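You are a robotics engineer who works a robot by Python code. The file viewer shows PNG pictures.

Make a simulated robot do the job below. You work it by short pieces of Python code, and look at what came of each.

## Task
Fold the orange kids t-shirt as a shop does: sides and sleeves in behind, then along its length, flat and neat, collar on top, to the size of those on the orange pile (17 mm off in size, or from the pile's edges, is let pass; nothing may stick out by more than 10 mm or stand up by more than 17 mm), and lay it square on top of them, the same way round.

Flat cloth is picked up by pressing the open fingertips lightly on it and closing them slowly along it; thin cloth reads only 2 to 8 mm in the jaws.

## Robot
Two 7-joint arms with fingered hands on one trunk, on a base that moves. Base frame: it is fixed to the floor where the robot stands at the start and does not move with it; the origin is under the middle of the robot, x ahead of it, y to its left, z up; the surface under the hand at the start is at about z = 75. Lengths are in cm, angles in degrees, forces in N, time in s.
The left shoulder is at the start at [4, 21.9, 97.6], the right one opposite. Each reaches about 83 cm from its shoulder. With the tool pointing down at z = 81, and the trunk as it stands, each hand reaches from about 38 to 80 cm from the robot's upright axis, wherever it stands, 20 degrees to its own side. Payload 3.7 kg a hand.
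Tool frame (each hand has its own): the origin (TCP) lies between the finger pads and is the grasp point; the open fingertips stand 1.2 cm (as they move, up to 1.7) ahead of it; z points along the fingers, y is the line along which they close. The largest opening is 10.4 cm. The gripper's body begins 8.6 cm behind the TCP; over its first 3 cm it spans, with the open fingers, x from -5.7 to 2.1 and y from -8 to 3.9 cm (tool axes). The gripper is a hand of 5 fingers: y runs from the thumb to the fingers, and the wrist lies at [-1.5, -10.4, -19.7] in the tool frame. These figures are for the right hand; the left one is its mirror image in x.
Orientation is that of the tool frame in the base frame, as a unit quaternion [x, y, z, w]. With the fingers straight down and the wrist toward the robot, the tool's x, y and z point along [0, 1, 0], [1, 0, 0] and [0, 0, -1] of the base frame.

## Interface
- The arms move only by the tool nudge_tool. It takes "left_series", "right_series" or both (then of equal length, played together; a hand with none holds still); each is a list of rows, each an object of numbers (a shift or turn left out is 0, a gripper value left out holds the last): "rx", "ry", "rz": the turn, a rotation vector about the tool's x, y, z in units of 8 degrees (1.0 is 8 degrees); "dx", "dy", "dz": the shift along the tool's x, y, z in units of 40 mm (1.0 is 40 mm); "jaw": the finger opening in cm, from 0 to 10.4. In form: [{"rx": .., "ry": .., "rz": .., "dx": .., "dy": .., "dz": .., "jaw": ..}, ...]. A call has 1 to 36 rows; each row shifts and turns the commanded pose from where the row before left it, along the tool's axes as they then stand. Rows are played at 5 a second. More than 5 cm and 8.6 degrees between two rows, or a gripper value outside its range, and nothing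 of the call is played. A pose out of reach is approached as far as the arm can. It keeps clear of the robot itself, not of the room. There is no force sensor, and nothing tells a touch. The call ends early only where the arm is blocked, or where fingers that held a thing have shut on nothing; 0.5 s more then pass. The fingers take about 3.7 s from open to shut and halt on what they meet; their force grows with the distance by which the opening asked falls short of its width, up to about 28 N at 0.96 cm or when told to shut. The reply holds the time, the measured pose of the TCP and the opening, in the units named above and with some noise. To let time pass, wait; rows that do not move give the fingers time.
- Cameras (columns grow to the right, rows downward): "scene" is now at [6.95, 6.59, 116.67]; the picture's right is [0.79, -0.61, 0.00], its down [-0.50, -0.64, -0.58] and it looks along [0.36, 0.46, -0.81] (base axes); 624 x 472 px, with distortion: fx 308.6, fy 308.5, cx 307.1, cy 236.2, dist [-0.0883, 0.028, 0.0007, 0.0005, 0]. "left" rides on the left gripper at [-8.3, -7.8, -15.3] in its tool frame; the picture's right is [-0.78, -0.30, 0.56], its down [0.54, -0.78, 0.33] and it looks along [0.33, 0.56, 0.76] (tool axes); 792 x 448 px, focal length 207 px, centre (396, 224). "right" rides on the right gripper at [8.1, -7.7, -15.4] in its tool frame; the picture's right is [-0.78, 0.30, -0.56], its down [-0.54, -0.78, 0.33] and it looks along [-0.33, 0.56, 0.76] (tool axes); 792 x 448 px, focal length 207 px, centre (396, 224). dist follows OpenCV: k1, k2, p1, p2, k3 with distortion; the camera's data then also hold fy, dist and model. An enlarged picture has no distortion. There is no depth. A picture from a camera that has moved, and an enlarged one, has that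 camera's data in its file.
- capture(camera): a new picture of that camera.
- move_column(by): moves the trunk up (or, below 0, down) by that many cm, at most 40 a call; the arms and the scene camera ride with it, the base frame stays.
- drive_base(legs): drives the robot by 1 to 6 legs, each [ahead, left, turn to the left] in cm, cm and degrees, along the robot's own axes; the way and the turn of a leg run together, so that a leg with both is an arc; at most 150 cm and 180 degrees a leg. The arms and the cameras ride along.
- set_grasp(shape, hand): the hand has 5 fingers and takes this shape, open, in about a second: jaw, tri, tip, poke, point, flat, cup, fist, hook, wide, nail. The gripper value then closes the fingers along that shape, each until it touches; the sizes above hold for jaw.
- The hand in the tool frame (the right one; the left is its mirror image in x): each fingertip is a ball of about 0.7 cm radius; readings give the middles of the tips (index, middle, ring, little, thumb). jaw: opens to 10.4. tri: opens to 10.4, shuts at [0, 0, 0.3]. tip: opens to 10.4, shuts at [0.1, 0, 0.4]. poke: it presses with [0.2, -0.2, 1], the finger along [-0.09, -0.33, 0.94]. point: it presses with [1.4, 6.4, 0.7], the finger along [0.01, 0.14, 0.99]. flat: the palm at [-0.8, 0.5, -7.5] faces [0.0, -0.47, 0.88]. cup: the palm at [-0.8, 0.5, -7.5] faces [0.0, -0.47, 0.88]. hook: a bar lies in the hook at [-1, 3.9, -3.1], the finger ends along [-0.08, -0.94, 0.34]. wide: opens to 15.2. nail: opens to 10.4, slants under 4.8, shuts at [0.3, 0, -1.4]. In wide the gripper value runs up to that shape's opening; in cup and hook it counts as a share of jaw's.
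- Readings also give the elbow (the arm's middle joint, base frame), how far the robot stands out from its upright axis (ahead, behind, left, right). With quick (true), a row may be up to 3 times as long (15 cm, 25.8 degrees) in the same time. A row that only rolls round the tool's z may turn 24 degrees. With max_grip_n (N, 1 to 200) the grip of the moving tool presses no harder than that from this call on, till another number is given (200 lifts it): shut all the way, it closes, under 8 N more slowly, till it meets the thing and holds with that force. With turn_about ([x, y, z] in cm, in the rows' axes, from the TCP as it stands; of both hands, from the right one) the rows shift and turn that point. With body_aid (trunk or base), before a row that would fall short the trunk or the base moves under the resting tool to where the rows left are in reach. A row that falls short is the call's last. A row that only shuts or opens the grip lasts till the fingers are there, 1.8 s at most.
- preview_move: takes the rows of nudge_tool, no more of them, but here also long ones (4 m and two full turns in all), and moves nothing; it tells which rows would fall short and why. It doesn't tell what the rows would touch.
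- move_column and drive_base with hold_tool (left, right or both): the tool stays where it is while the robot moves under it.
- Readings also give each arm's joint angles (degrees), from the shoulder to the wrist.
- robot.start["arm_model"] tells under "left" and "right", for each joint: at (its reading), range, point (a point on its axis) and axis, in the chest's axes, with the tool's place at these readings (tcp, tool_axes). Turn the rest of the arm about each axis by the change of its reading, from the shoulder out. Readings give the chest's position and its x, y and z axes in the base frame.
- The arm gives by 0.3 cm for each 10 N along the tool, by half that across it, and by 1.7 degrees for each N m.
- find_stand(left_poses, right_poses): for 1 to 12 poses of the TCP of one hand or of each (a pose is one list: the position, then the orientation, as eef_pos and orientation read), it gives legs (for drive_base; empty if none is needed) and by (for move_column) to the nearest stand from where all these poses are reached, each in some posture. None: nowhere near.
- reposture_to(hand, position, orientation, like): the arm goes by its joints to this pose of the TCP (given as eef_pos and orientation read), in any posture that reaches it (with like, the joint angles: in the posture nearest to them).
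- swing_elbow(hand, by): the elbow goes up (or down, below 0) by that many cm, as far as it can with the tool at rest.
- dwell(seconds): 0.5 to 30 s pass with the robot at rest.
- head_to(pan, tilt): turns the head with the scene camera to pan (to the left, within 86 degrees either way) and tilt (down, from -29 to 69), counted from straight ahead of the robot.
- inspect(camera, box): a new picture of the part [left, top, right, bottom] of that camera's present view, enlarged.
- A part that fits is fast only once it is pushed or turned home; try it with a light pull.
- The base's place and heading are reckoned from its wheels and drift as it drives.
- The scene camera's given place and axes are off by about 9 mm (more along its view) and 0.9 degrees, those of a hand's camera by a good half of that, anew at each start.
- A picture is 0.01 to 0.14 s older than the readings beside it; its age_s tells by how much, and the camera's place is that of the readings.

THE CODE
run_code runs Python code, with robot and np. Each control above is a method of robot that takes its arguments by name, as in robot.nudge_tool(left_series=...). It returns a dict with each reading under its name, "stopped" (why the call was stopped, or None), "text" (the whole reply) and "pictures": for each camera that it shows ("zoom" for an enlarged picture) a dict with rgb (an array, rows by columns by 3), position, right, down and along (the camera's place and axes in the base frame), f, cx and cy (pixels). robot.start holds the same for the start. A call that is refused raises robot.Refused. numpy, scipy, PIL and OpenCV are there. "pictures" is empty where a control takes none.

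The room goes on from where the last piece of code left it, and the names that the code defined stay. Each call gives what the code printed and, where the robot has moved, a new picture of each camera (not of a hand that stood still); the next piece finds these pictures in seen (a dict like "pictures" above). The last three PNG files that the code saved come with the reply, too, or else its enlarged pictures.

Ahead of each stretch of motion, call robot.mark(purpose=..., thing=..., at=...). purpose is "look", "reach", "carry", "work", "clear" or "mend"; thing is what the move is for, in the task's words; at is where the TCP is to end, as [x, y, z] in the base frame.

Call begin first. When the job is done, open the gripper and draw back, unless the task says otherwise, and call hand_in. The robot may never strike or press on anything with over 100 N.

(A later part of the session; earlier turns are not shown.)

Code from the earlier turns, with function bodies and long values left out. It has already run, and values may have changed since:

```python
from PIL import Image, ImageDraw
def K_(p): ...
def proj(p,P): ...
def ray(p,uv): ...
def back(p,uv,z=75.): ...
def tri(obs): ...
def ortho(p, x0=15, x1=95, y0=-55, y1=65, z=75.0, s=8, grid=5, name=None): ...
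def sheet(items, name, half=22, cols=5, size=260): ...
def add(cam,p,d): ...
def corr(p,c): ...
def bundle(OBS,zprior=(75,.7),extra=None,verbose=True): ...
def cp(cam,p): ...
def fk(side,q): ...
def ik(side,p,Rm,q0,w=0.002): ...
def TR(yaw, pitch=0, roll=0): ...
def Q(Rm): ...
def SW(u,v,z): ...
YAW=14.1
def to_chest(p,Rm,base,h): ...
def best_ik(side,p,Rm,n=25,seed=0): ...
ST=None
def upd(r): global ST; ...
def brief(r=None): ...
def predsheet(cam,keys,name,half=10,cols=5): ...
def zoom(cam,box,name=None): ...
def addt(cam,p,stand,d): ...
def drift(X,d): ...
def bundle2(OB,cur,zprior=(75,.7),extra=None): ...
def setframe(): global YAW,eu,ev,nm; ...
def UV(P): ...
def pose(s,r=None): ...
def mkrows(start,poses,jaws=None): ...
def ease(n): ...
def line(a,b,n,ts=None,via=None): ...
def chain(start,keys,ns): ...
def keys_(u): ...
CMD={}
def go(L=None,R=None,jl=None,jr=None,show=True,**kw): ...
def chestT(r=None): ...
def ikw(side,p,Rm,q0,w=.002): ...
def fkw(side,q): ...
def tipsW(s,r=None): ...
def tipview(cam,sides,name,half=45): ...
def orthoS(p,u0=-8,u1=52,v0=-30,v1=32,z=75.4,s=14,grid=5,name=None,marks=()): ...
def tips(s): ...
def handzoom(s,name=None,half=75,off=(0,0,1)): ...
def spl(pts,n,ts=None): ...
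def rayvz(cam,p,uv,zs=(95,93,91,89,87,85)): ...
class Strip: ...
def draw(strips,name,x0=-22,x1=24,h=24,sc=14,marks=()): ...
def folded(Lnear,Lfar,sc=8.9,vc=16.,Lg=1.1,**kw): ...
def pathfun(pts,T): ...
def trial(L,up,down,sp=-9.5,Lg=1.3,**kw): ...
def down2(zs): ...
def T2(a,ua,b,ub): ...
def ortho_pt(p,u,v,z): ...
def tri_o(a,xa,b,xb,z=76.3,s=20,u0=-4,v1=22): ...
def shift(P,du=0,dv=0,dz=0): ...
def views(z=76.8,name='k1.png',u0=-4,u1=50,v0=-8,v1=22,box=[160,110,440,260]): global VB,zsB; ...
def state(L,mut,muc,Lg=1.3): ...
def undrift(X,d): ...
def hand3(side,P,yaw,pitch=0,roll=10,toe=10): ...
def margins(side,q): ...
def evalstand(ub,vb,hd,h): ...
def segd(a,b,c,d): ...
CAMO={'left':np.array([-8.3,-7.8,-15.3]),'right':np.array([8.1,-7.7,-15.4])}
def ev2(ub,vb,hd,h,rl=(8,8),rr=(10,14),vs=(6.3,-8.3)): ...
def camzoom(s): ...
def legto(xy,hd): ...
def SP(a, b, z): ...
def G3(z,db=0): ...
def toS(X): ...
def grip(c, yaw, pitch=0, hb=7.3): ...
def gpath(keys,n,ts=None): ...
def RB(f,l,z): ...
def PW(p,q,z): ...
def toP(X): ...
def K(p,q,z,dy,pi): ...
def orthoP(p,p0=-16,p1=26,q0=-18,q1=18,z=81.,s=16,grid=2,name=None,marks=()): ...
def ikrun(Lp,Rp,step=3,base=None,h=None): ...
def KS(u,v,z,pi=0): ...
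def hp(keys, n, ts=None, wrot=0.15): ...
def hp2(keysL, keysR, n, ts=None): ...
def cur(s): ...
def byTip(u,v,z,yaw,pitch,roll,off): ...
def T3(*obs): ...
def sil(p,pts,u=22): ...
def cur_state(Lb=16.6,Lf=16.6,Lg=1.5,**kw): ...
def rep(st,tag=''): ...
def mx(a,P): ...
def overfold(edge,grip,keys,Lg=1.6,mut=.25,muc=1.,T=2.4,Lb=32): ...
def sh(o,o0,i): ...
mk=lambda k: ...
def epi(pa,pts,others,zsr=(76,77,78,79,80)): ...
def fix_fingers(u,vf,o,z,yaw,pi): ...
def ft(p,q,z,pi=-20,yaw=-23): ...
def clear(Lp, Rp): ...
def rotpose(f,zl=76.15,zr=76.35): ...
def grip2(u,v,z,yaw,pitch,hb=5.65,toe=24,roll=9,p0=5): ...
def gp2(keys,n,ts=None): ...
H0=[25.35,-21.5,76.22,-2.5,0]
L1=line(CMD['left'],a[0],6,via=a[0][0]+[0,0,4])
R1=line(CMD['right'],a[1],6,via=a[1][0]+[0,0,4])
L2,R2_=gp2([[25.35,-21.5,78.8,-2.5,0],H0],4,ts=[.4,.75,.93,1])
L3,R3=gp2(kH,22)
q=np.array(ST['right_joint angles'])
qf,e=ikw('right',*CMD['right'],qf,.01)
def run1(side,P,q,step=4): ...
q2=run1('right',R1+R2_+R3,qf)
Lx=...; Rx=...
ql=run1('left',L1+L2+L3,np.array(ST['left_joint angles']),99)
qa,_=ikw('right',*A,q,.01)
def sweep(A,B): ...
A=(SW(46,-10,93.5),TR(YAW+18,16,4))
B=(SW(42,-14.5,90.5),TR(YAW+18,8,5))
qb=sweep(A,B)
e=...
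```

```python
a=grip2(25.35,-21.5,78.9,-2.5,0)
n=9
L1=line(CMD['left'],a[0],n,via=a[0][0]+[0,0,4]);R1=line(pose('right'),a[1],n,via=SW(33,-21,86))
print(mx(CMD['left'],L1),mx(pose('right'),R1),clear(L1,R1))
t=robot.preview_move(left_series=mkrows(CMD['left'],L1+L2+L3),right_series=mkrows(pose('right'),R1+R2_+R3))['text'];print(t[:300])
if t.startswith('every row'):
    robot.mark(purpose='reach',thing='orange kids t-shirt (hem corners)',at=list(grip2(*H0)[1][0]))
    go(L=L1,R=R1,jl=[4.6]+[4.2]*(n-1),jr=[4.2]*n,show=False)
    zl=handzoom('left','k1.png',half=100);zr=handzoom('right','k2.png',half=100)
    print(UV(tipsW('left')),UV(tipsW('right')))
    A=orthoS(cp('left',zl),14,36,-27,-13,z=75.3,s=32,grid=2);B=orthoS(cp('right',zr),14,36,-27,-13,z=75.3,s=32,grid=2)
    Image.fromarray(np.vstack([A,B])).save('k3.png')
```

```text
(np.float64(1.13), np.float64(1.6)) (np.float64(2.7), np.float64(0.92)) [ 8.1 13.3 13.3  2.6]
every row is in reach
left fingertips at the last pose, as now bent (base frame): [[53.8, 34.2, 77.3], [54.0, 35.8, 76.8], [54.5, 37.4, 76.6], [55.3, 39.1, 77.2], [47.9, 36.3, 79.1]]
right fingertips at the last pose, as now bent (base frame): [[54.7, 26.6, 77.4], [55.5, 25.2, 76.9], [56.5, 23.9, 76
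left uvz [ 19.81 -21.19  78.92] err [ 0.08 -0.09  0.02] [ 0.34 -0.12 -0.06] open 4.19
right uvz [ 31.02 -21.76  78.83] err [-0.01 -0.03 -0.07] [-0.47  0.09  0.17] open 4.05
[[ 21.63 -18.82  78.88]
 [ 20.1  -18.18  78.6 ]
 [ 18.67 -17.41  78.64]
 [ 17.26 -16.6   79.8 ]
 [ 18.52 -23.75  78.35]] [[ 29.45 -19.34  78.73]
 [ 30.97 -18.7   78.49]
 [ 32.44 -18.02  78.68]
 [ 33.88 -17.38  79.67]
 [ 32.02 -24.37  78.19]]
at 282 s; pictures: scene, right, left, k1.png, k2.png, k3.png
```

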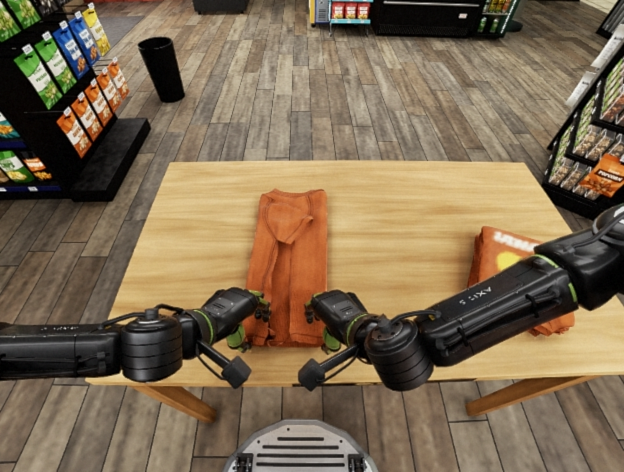

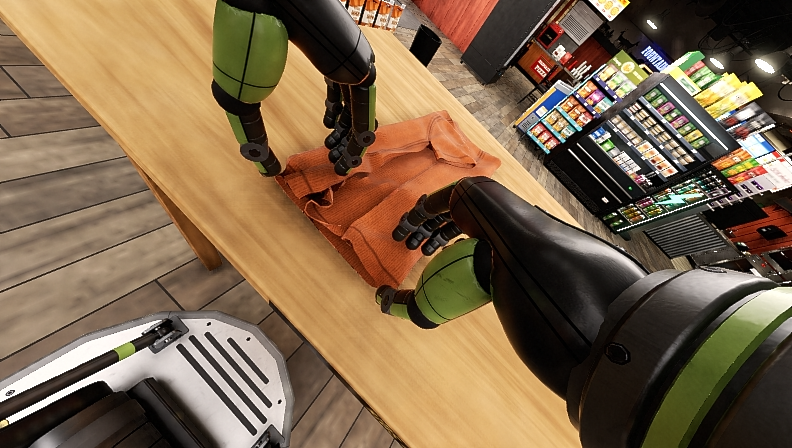

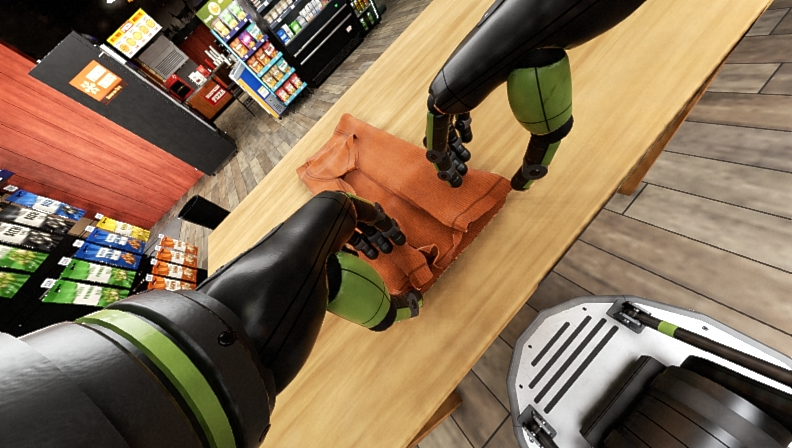

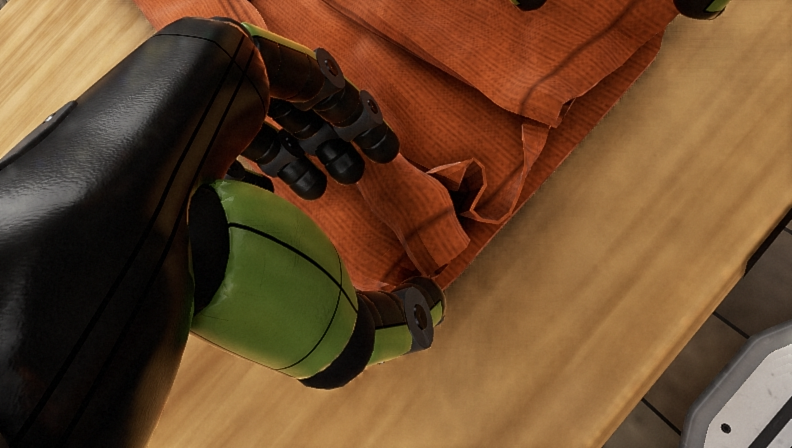

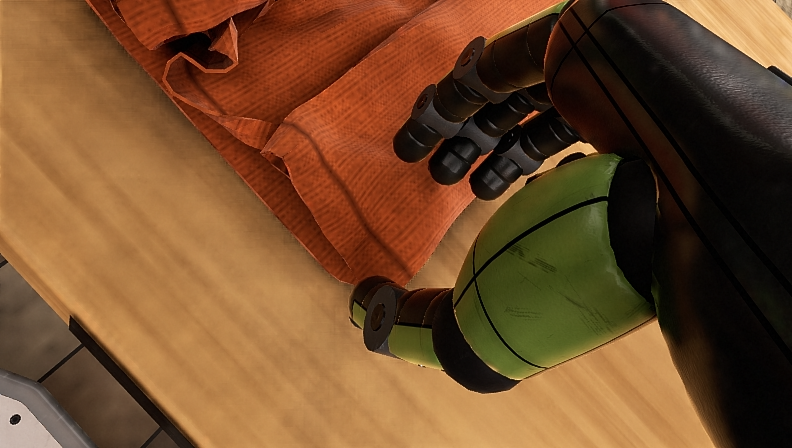

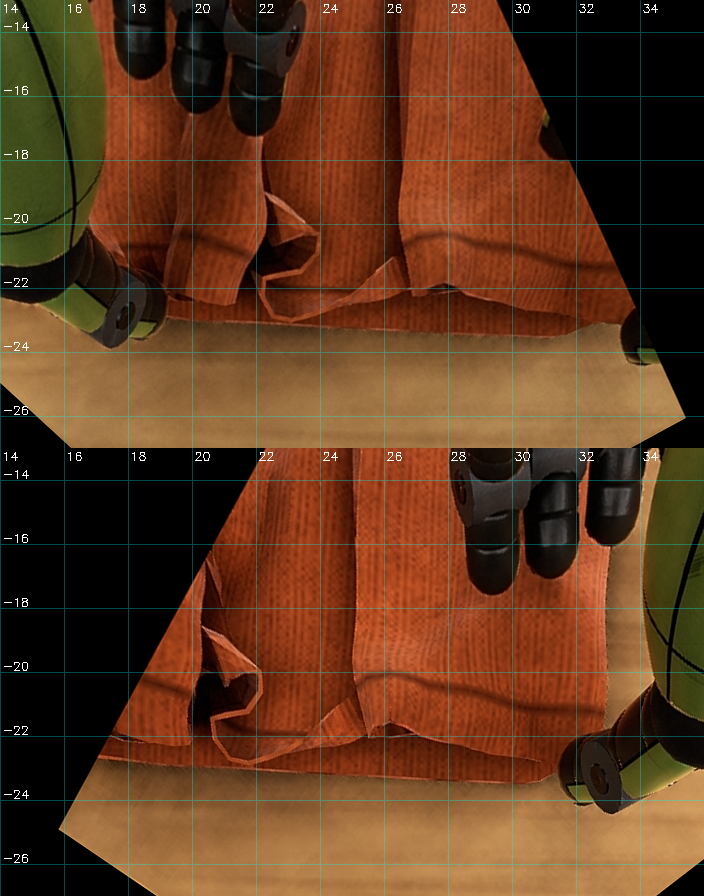

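```python
H0=[25.2,-21.55,76.25,-2.5,0,5.5]
L2,R2_=gp2([[25.35,-21.5,78.9,-2.5,0,5.65],H0],4,ts=[.4,.75,.93,1])
print(clear(L2,R2_))
go(L=L2,R=R2_,jl=[4.2]*4,jr=[4.2]*4,show=False)
print(UV(tipsW('left')),UV(tipsW('right')))
zl=zoom('left',[330,120,560,360],'k1.png');zr=zoom('right',[230,120,480,360],'k2.png')
```

```text
[ 7.8 13.1 13.1  2.3]
left uvz [ 19.87 -21.27  76.42] err [ 0.08 -0.15  0.17] [ 0.24 -0.35 -0.04] open 4.19
right uvz [ 30.7  -21.7   76.66] err [0.09 0.02 0.41] [ 0.13 -0.74  0.04] open 4.19
[[ 21.68 -18.89  76.39]
 [ 20.15 -18.25  76.11]
 [ 18.75 -17.5   76.25]
 [ 17.31 -16.67  77.31]
 [ 18.58 -23.82  75.84]] [[ 29.18 -19.35  76.61]
 [ 30.65 -18.77  76.49]
 [ 32.12 -17.96  76.56]
 [ 33.57 -17.34  77.55]
 [ 31.69 -24.29  75.97]]
at 283 s; pictures: scene, right, left, k1.png, k2.png
```

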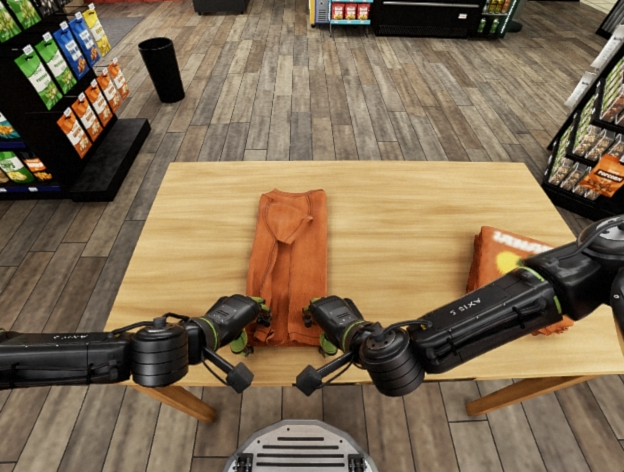

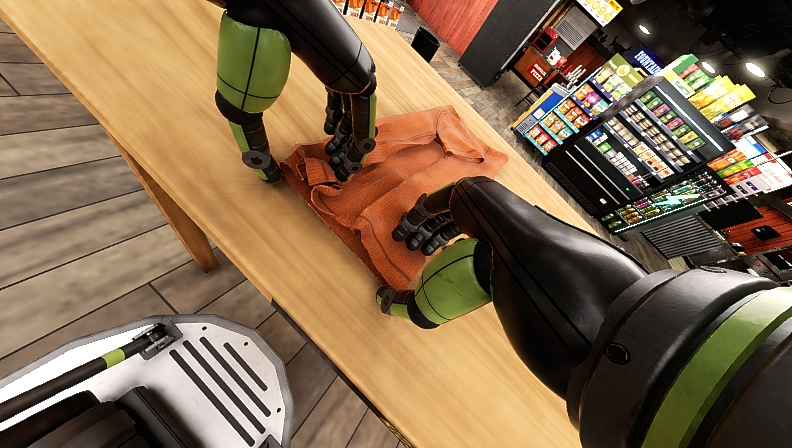

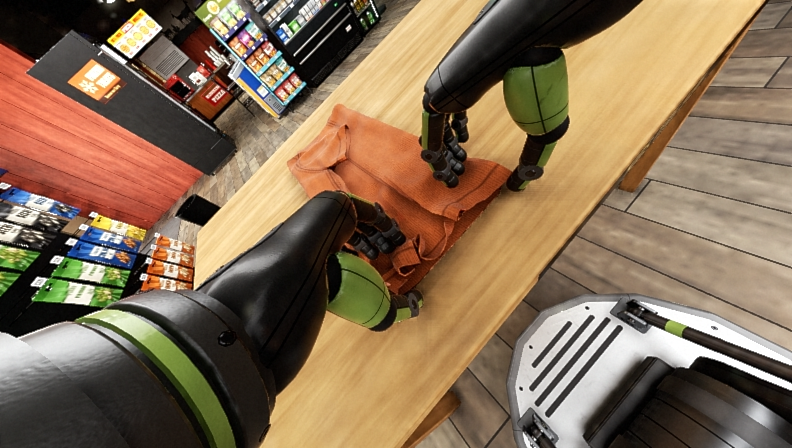

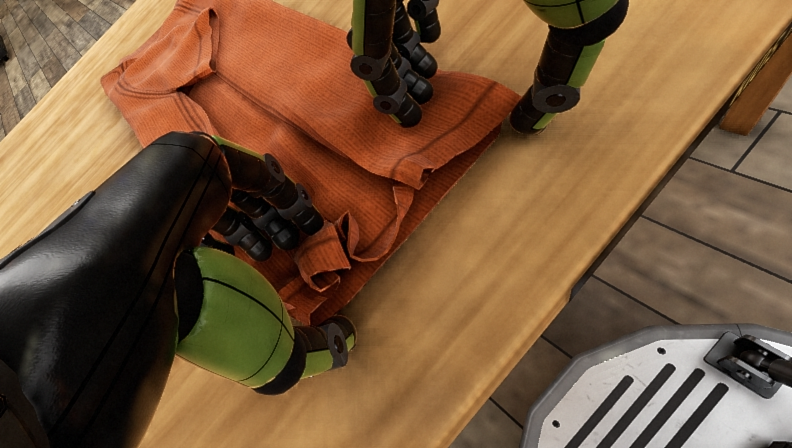

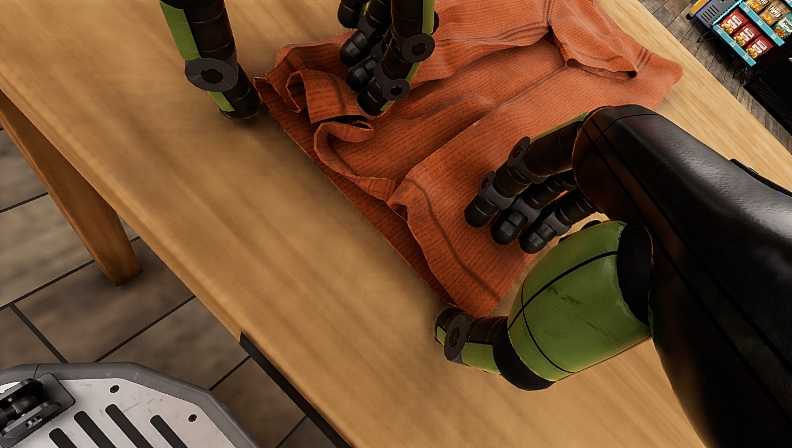

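```python
robot.mark(purpose='work',thing='orange kids t-shirt (fold along its length, hem to shoulders)',at=list(grip2(26.6,3,78.4,-3,-24)[1][0]))
js=[3.8,3.4,3.0,2.6,2.2,1.8,1.4,0,0,0]
Lp=[grip2(25.2,-21.55,76.25-.012*i,-2.5,0,5.5,24,9,4)[0] for i in range(10)]
Rp=[grip2(25.2,-21.55,76.45-.012*i,-2.5,0,5.5,24,9,3)[1] for i in range(10)]
go(L=Lp,R=Rp,jl=js,jr=js,show=False,max_grip_n=10)
print(UV(tipsW('left')),UV(tipsW('right')))
zl=zoom('left',[330,120,560,360],'k1.png')
kH=[[25.2,-21.55,76.3,-2.5,0,5.5,24,9,3.5],[25.25,-21.2,81,-2.5,-10,5.6,24,9,3],[25.4,-19.2,88,-2.7,-17,5.8,24,9,3],[25.6,-16,93,-3,-20,5.9,24,9,3]]
L3,R3=gp2(kH,12)
go(L=L3[:4],R=R3[:4],jl=[0]*4,jr=[0]*4,show=False)
print(UV(tipsW('left')),UV(tipsW('right')))
zl=zoom('left',[330,100,580,360],'k2.png');zr=zoom('right',[220,100,480,360],'k3.png')
```

```text
left uvz [ 19.91 -21.14  76.4 ] err [ 0.21 -0.16  0.26] [ 0.1  -0.51  0.05] open 1.49
right uvz [ 30.56 -21.58  76.78] err [0.18 0.18 0.44] [ 0.13 -0.37  0.23] open 1.38
[[ 21.   -20.45  76.25]
 [ 19.64 -19.35  76.06]
 [ 17.92 -19.02  76.1 ]
 [ 16.52 -18.29  77.04]
 [ 19.76 -21.69  76.34]] [[ 29.68 -20.75  76.68]
 [ 31.08 -19.98  76.53]
 [ 32.65 -19.67  76.46]
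 [ 34.14 -18.92  77.37]
 [ 30.57 -22.01  76.77]]
left uvz [ 19.75 -20.86  81.15] err [ 0.1  -0.07  0.  ] [ 0.23 -0.06 -0.09] open 1.19
right uvz [ 30.89 -21.4   81.04] err [ 0.04 -0.03 -0.11] [-0.19 -0.24 -0.04] open 0.81
[[ 20.73 -20.31  80.88]
 [ 19.33 -19.4   80.54]
 [ 17.75 -19.05  80.41]
 [ 16.21 -18.01  81.29]
 [ 19.59 -21.4   81.21]] [[ 29.99 -20.71  80.7 ]
 [ 31.48 -20.04  80.44]
 [ 33.11 -19.75  80.37]
 [ 34.71 -18.96  81.16]
 [ 30.95 -21.83  81.02]]
at 289 s; pictures: scene, right, left, k1.png, k2.png, k3.png
```

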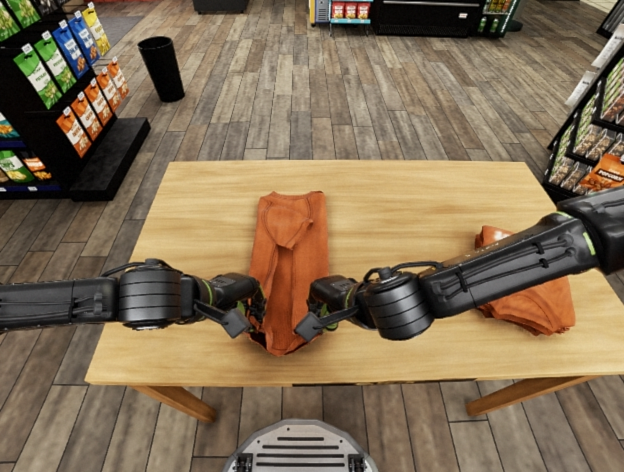

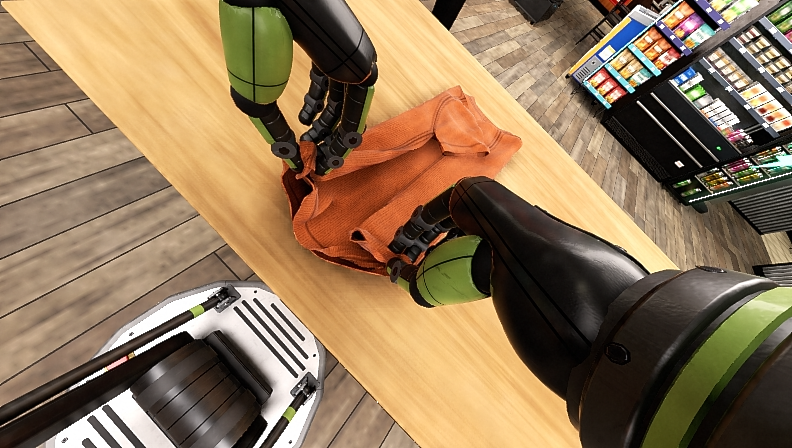

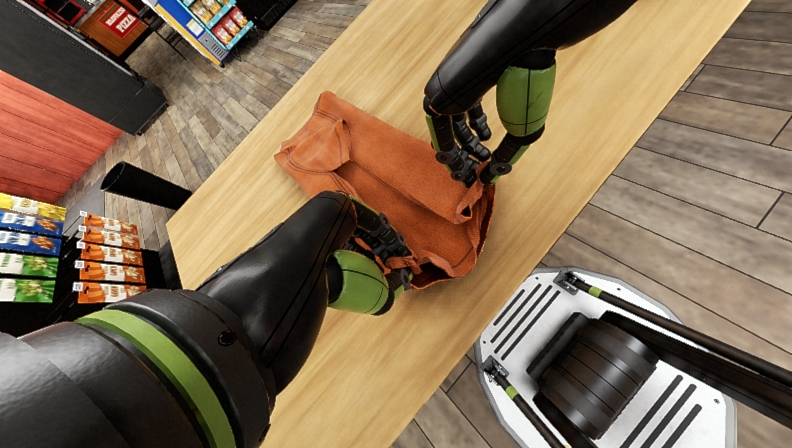

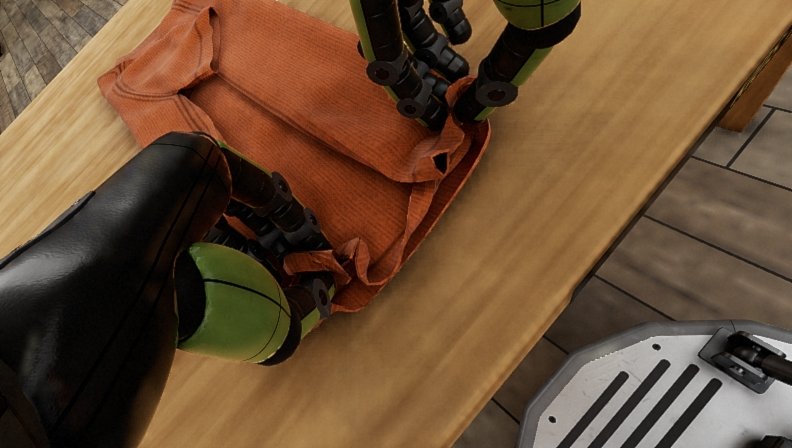

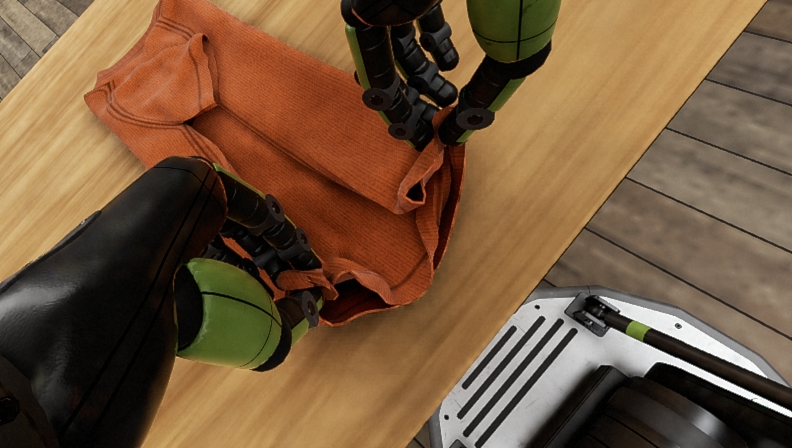

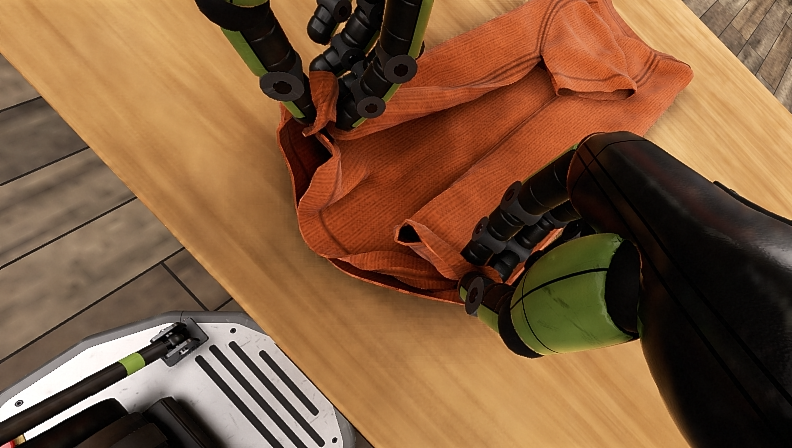

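```python
kH2=[[25.25,-21.2,81.15,-2.5,-10,5.6,24,9,3],[25.4,-19.2,88,-2.7,-17,6.1,24,9,3],[25.6,-15,93.3,-3,-20,6.4,24,9,3]]
L3,R3=gp2(kH2,8)
go(L=L3,R=R3,jl=[0]*8,jr=[0]*8,show=False)
zl=zoom('left',[250,120,620,420],'k1.png');zr=zoom('right',[170,120,540,420],'k2.png')
zs=zoom('scene',[220,170,370,330],'k3.png')
```

```text
left uvz [ 19.33 -14.67  93.31] err [ 0.03 -0.12  0.01] [-0.09 -0.04 -0.04] open 1.19
right uvz [ 31.97 -15.32  93.31] err [0.01 0.02 0.01] [-0.07 -0.23  0.35] open 0.84
at 291 s; pictures: scene, right, left, k1.png, k2.png, k3.png
```

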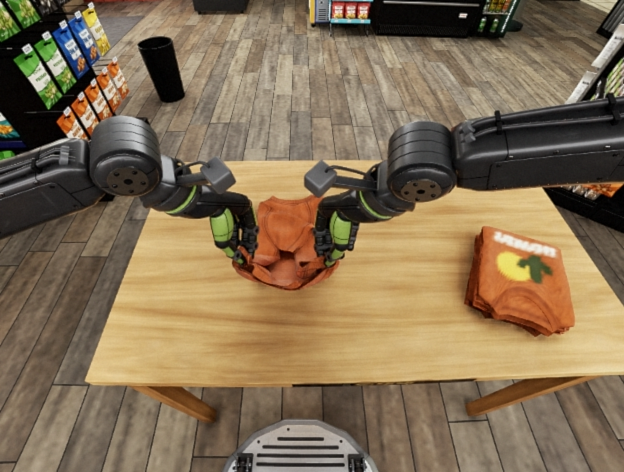

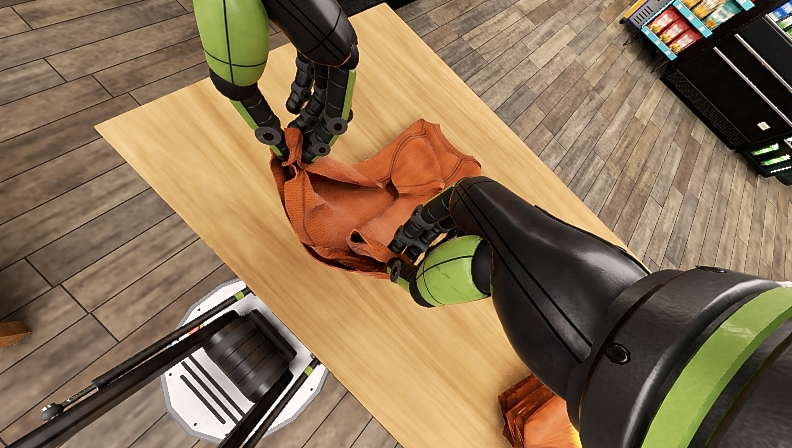

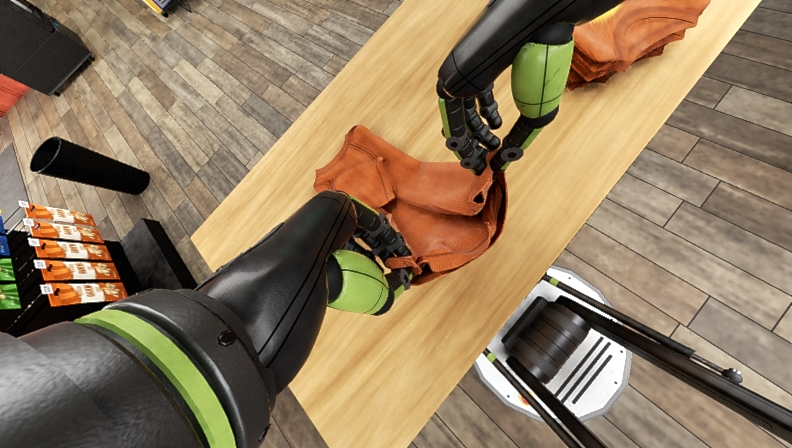

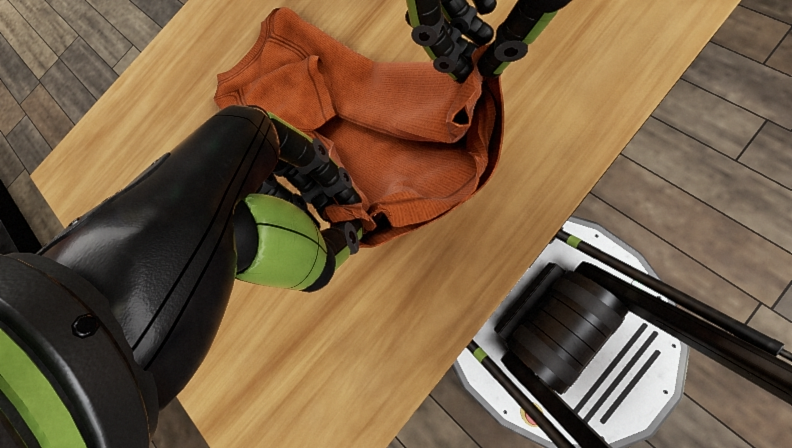

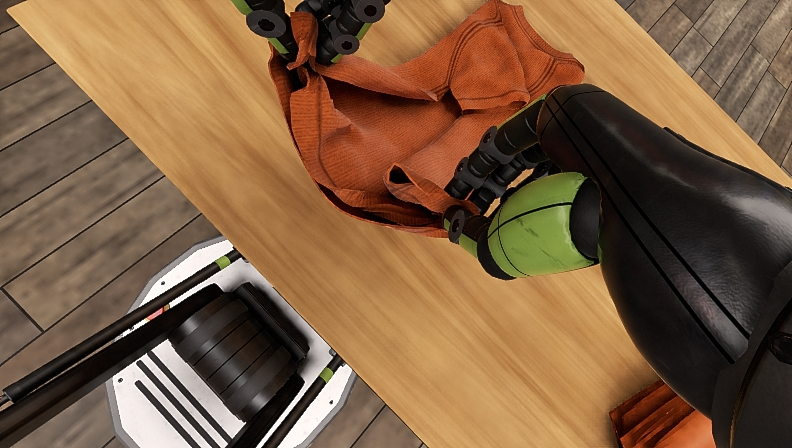

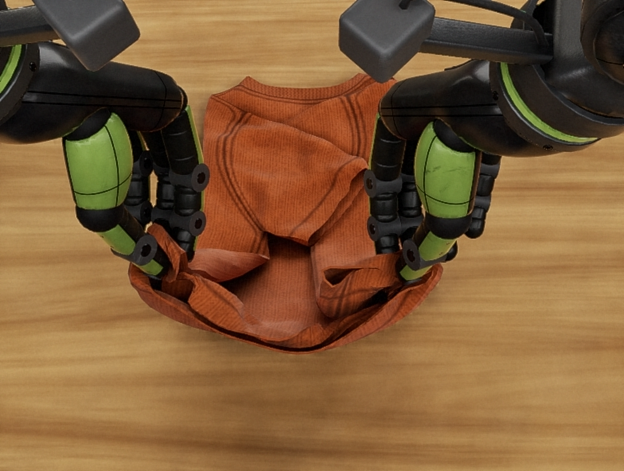

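```python
S_,L_,R_=cp('scene',zs),cp('left',zl),cp('right',zr)
print('neck L',T3((S_,(247,76)),(L_,(216,76)),(R_,(521,6))))
print('corner L',T3((S_,(210,95)),(R_,(497,0))))
print('corner R',T3((L_,(280,9)),(R_,(584,70))))
print('flap R edge',T3((S_,(323,271)),(L_,(452,122)),(R_,(388,170))))
ims=epi(S_,[(290,353)],[L_,R_],zsr=(88,90,92,94,96));Image.fromarray(np.vstack(ims)).save('k2.png')
orthoS(S_,14,40,-2,22,z=76,s=24,grid=2,name='k1.png')
robot.mark(purpose='work',thing='orange kids t-shirt (fold along its length, hem to shoulders)',at=list(SW(33,10,78.4)))
r=upd(robot.move_column(by=-10,hold_tool='both'));print(r['stopped']);brief()
for s in('left','right'): print(pose(s)[0]-CMD[s][0])
```

```text
neck L (array([21.53, 12.02, 80.69]), np.float64(4.3))
corner L (array([19.04,  9.43, 81.18]), np.float64(3.0))
corner R (array([32.51,  9.49, 82.78]), np.float64(0.8))
flap R edge (array([ 27.73, -16.52,  94.48]), np.float64(7.7))
(290, 353) [[26.0, -17.9, 88.0], [26.4, -22.2, 96.0]]
None
t 293.6 stopped None base [-4.21, 17.24, 11.2] chest [-4.08, 17.27, 104.63]
left [33.16, 33.27, 93.28] y [ 0.93 -0.24 -0.26] z [-0.32 -0.22 -0.92] open 1.19 q [90.1, 45.7, -71.6, 116.5, 91.8, -80.6, 53.7] elbow [14.31, 65.0, 105.3]
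   tips [[-0.59, 0.95, 0.3], [1.1, 1.19, 0.24], [2.67, 0.82, 0.06], [4.27, 0.88, -1.23], [-0.1, -0.56, 0.03]]
right [35.36, 20.8, 93.29] y [ 0.79  0.55 -0.27] z [-0.38  0.1  -0.92] open 0.84 q [121.3, 37.8, -109.0, 115.6, 104.0, -56.0, 59.2] elbow [29.7, -16.69, 117.8]
   tips [[0.67, 1.07, 0.31], [-1.12, 1.11, 0.24], [-2.73, 0.81, -0.02], [-4.24, 0.84, -1.22], [0.08, -0.42, 0.09]]
[ 0.06 -0.12 -0.02]
[ 0.04  0.02 -0.01]
at 294 s; pictures: scene, k2.png, k1.png
```

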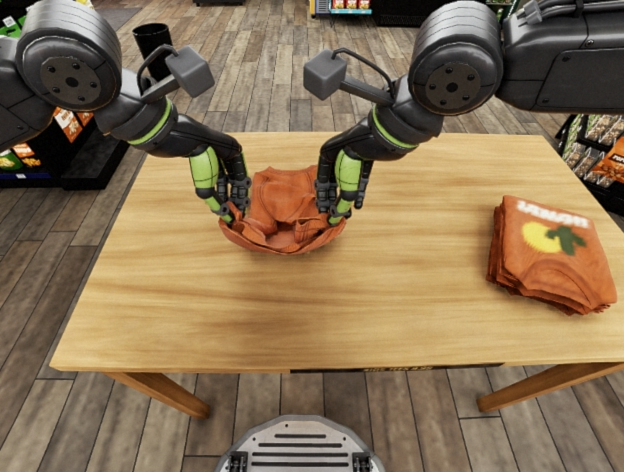

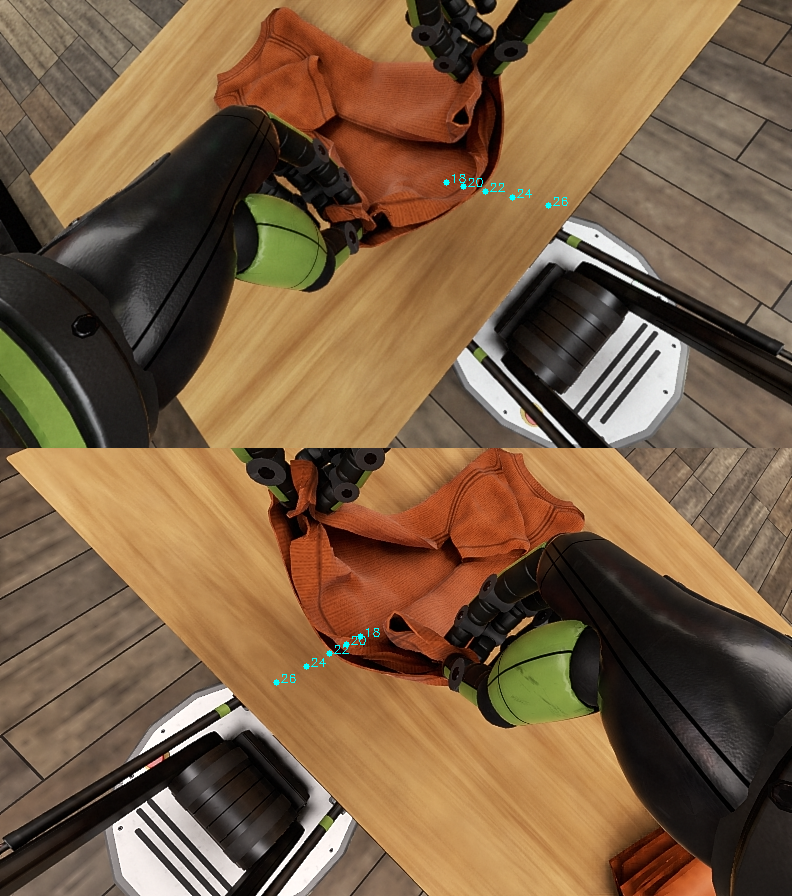

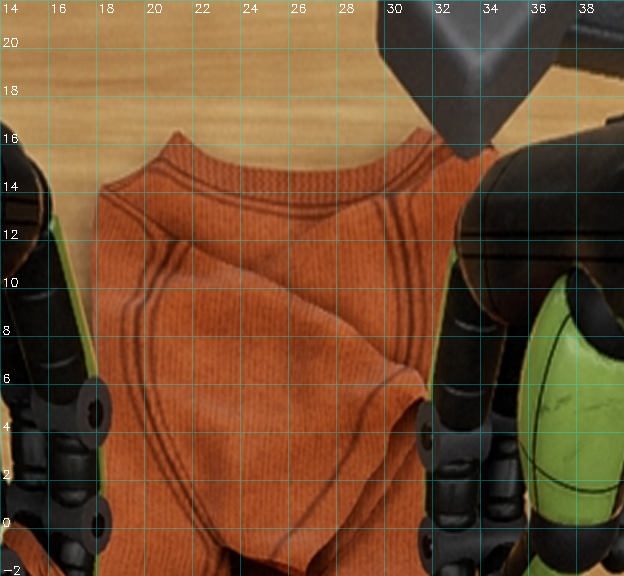

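```python
zs=zoom('scene',[220,140,370,280]);orthoS(cp('scene',zs),14,40,-2,22,z=76,s=24,grid=2,name='k2.png')
ims=[]
for Lg,mut in[(2.0,.25),(2.6,.3)]:
  for keys in ([[18.6,6,5],[16.5,12.5,12],[13,17.5,17],[3,17,18],[-4.6,12.8,18],[-10,7.6,18],[-12.3,3.0,18]],[[18.6,6,5],[16.5,12.5,12],[13,17.5,17],[3,17,18],[-5,13.8,18],[-10.8,8.2,18],[-12.3,3.0,18]]):
    sn=overfold(23.2,20.1,keys,Lg=Lg,mut=mut,T=4.4,Lb=41.8);X=sn[-1]
    print('   length %.1f, hem short of neck %.1f, neck v %.1f'%(X[:,0].max()+.2-X[0,0],X[-1,0]-X[0,0],-X[0,0]))
    ims.append(draw(sn,None,x0=-22,x1=26,h=20,sc=14))
Image.fromarray(np.vstack([np.hstack(ims[:2]),np.hstack(ims[2:])])).save('k1.png')
```

```text
held rim 4.7 (rel. body -0.2) slide 4.8 | released rim rel. body -0.1, flap 22.7, slide 4.8 loft 2.0
   length 18.4, hem short of neck -4.0, neck v 13.5
held rim 3.9 (rel. body -0.9) slide 4.8 | released rim rel. body -0.9, flap 23.5, slide 4.8 loft 2.0
   length 17.6, hem short of neck -5.4, neck v 13.5
held rim 4.4 (rel. body -0.0) slide 4.5 | released rim rel. body -0.1, flap 22.7, slide 4.5 loft 2.5
   length 18.4, hem short of neck -3.4, neck v 13.8
held rim 3.7 (rel. body -0.7) slide 4.4 | released rim rel. body -0.7, flap 23.1, slide 4.5 loft 2.5
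   length 17.8, hem short of neck -4.7, neck v 13.8
at 294 s; pictures: k2.png, k1.png
```

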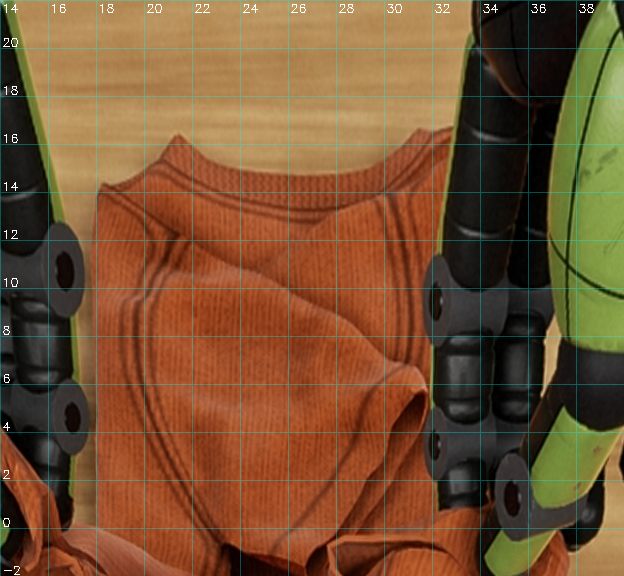

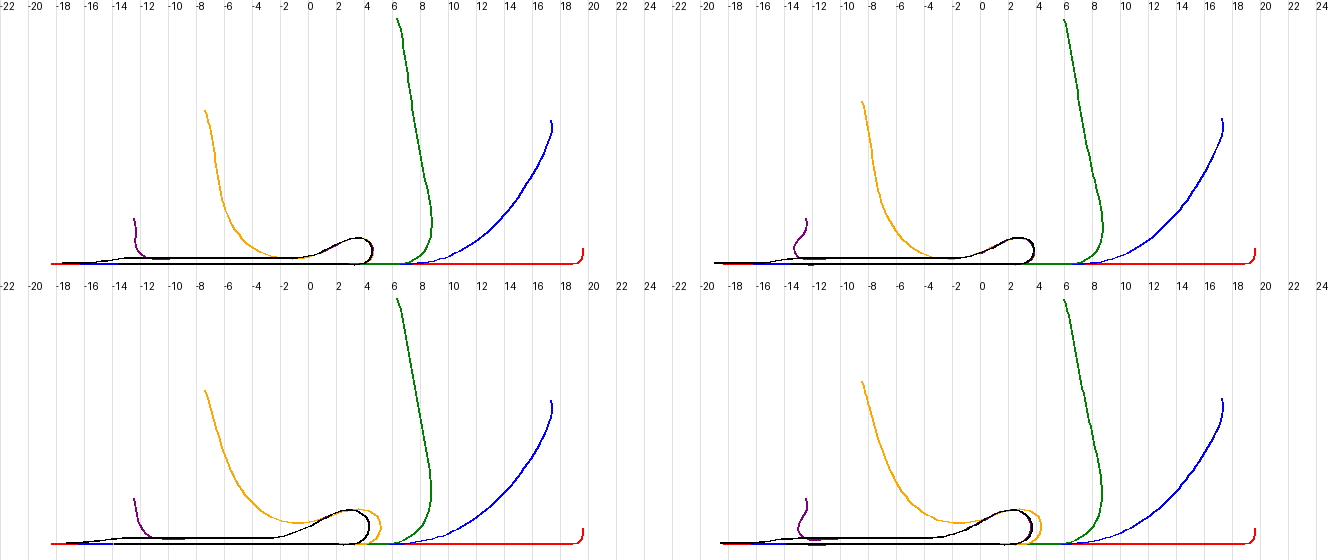

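```python
kH3=[[25.6,-15,93.3,-3,-20,6.4,24,9,3],[25.9,-7.5,92.6,-2.5,-21,6.4,24,9,3],[26.2,0,87.8,-2,-21,6.2,24,9,3],[26.35,6.5,81.9,-1.5,-20,6.0,24,9,3]]
L3,R3=gp2(kH3,14);L4,R4=gp2([kH3[-1],[26.4,10.3,78.4,-1.5,-20,5.9,24,9,3]],4)
t=robot.preview_move(left_series=mkrows(CMD['left'],L3+L4),right_series=mkrows(CMD['right'],R3+R4))['text'];print(t[:300]);ikrun(L3+L4,R3+R4,step=6)
if t.startswith('every row'):
    go(L=L3,R=R3,jl=[0]*14,jr=[0]*14,show=False)
    zl=zoom('left',[330,100,680,448],'k1.png');zr=zoom('right',[110,100,460,448],'k2.png')
    zs=zoom('scene',[210,120,380,290]);orthoS(cp('scene',zs),10,44,-12,22,z=76.3,s=20,grid=2,name='k3.png')
```

```text
every row is in reach
left fingertips at the last pose, as now bent (base frame): [[58.7, 36.8, 78.1], [59.1, 38.4, 77.6], [59.1, 40.1, 77.5], [59.7, 41.8, 78.1], [57.4, 37.7, 78.6]]
right fingertips at the last pose, as now bent (base frame): [[60.7, 27.4, 78.0], [61.5, 26.0, 77.6], [62.1, 24.4, 77
[ 88.  37. -74.  93.  91. -79.  38.] [ 112.   30. -108.   92.  109.  -58.   41.] 0.01 arms 12.7 cams 9.2
[ 82.  24. -76.  63.  88. -71.  20.] [  97.   18. -106.   61.  112.  -56.   21.] 0.01 arms 12.1 cams 8.5
[ 80.  11. -75.  34.  90. -67.   2.] [  87.    4. -102.   28.  116.  -60.    1.] 0.02 arms 11.8 cams 8.2
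left uvz [20.42  6.73 81.93] err [ 0.08 -0.05  0.03] [-0.01 -0.29  0.31] open 1.19
right uvz [32.26  6.35 81.92] err [-0.02  0.09  0.02] [-0.42 -0.24  0.28] open 0.84
at 298 s; pictures: scene, right, left, k1.png, k2.png, k3.png
```

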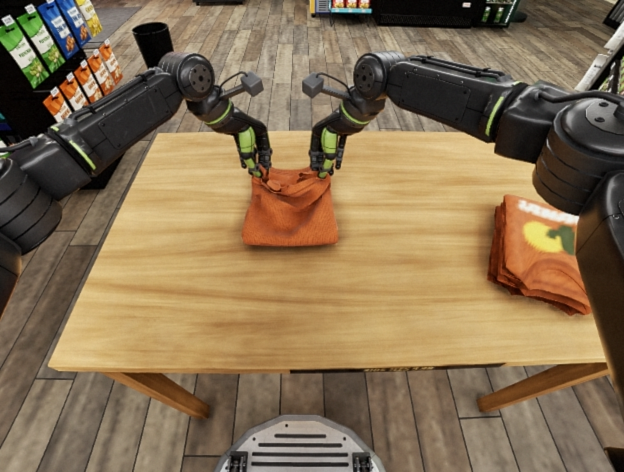

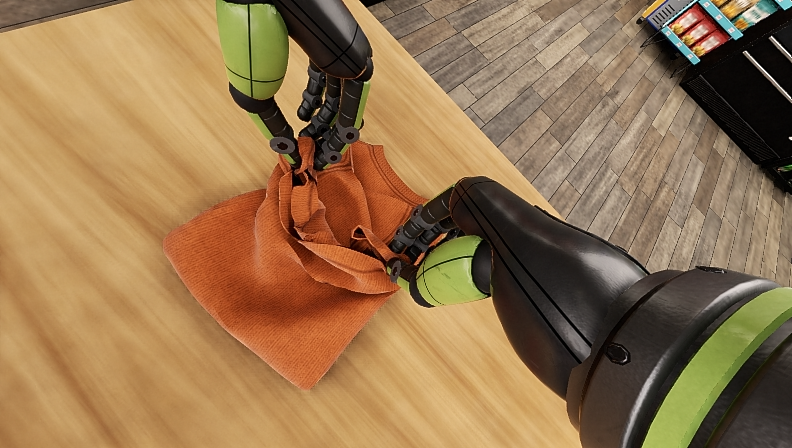

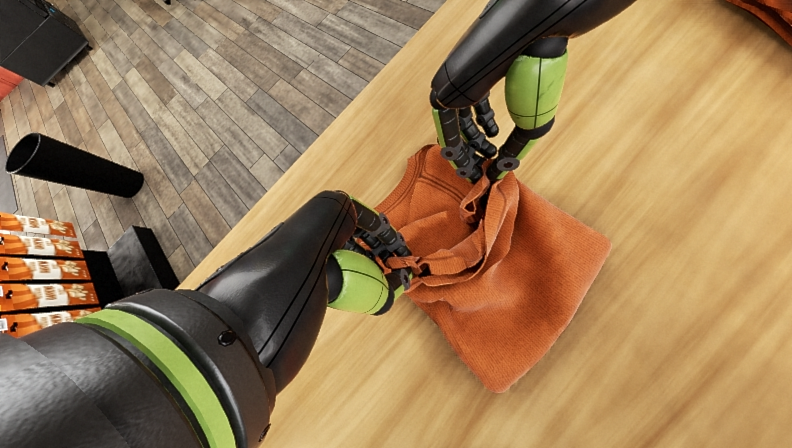

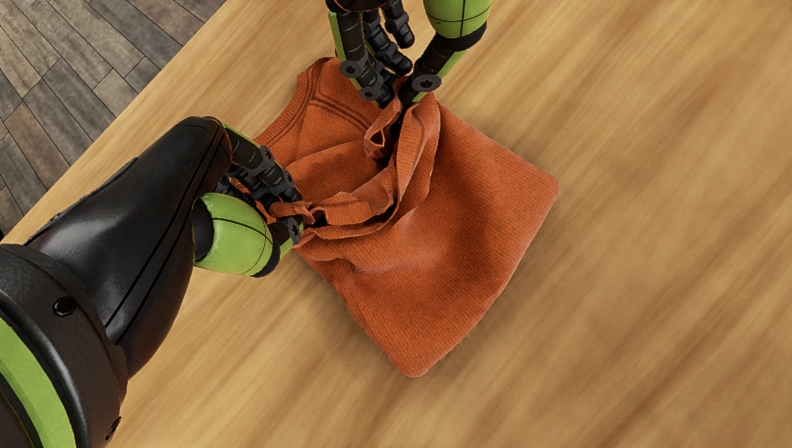

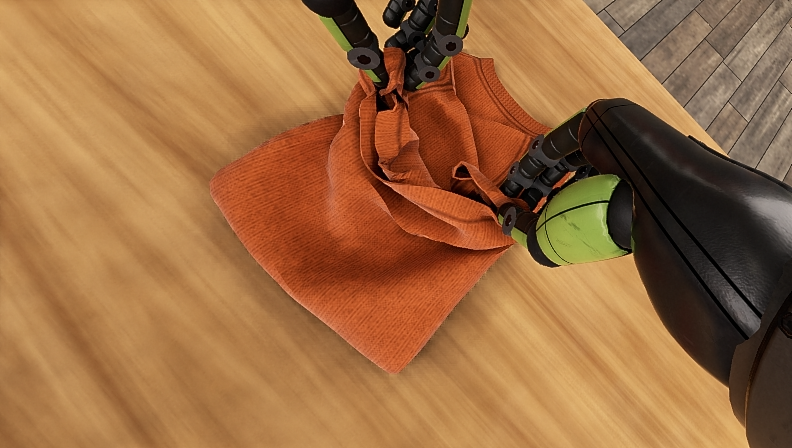

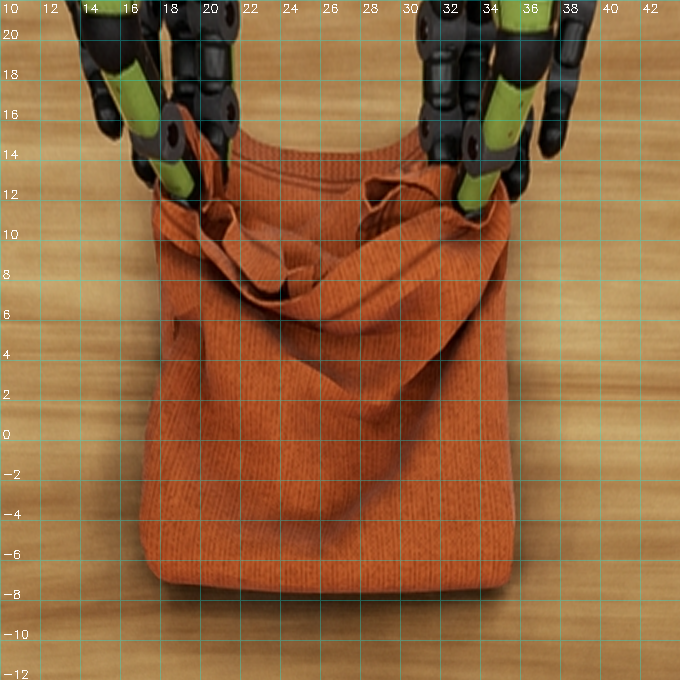

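```python
kH4=[kH3[-1],[26.35,8.2,83.4,-1.5,-18,7.1,13,11,3],[26.35,9.8,83.9,-1.5,-16,7.8,2,12.5,3]]
L4,R4=gp2(kH4,6);print(clear(L4,R4),mx(CMD['left'],L4))
L5,R5=gp2([kH4[-1],[26.4,13.8,78.5,-1.5,-6,7.8,2,12.5,3]],5)
t=robot.preview_move(left_series=mkrows(CMD['left'],L4+L5),right_series=mkrows(CMD['right'],R4+R5))['text'];print(t[:300]);ikrun(L4+L5,R4+R5,step=6)
if t.startswith('every row'):
    go(L=L4,R=R4,jl=[0]*6,jr=[0]*6,show=False)
    zl=zoom('left',[330,100,720,448],'k1.png');zr=zoom('right',[70,100,460,448],'k2.png')
    zs=zoom('scene',[210,120,380,290]);orthoS(cp('scene',zs),10,44,-12,22,z=76.3,s=20,grid=2,name='k3.png')
```

```text
[ 6.7 12.5 12.7  4. ] (np.float64(0.95), np.float64(5.0))
every row is in reach
left fingertips at the last pose, as now bent (base frame): [[62.1, 39.8, 78.3], [62.0, 41.5, 78.0], [61.3, 43.0, 77.9], [61.1, 44.9, 78.7], [60.4, 40.1, 78.6]]
right fingertips at the last pose, as now bent (base frame): [[64.9, 26.1, 78.3], [65.3, 24.5, 77.9], [65.3, 22.8, 77
[ 85.  23. -79.  61.  75. -70.  43.] [ 101.   14. -113.   57.  103.  -53.   46.] 0.0 arms 15.6 cams 6.7
[ 79.  21. -81.  57.  67. -55.  43.] [  95.   12. -117.   53.   94.  -39.   50.] 0.0 arms 15.6 cams 6.7
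left uvz [18.63 10.1  84.  ] err [ 0.11 -0.06  0.1 ] [-0.17  0.12 -0.06] open 1.16
right uvz [34.01  9.62 83.9 ] err [-0.01  0.14  0.  ] [-0.04 -0.07  0.21] open 0.84
at 303 s; pictures: scene, right, left, k1.png, k2.png, k3.png
```

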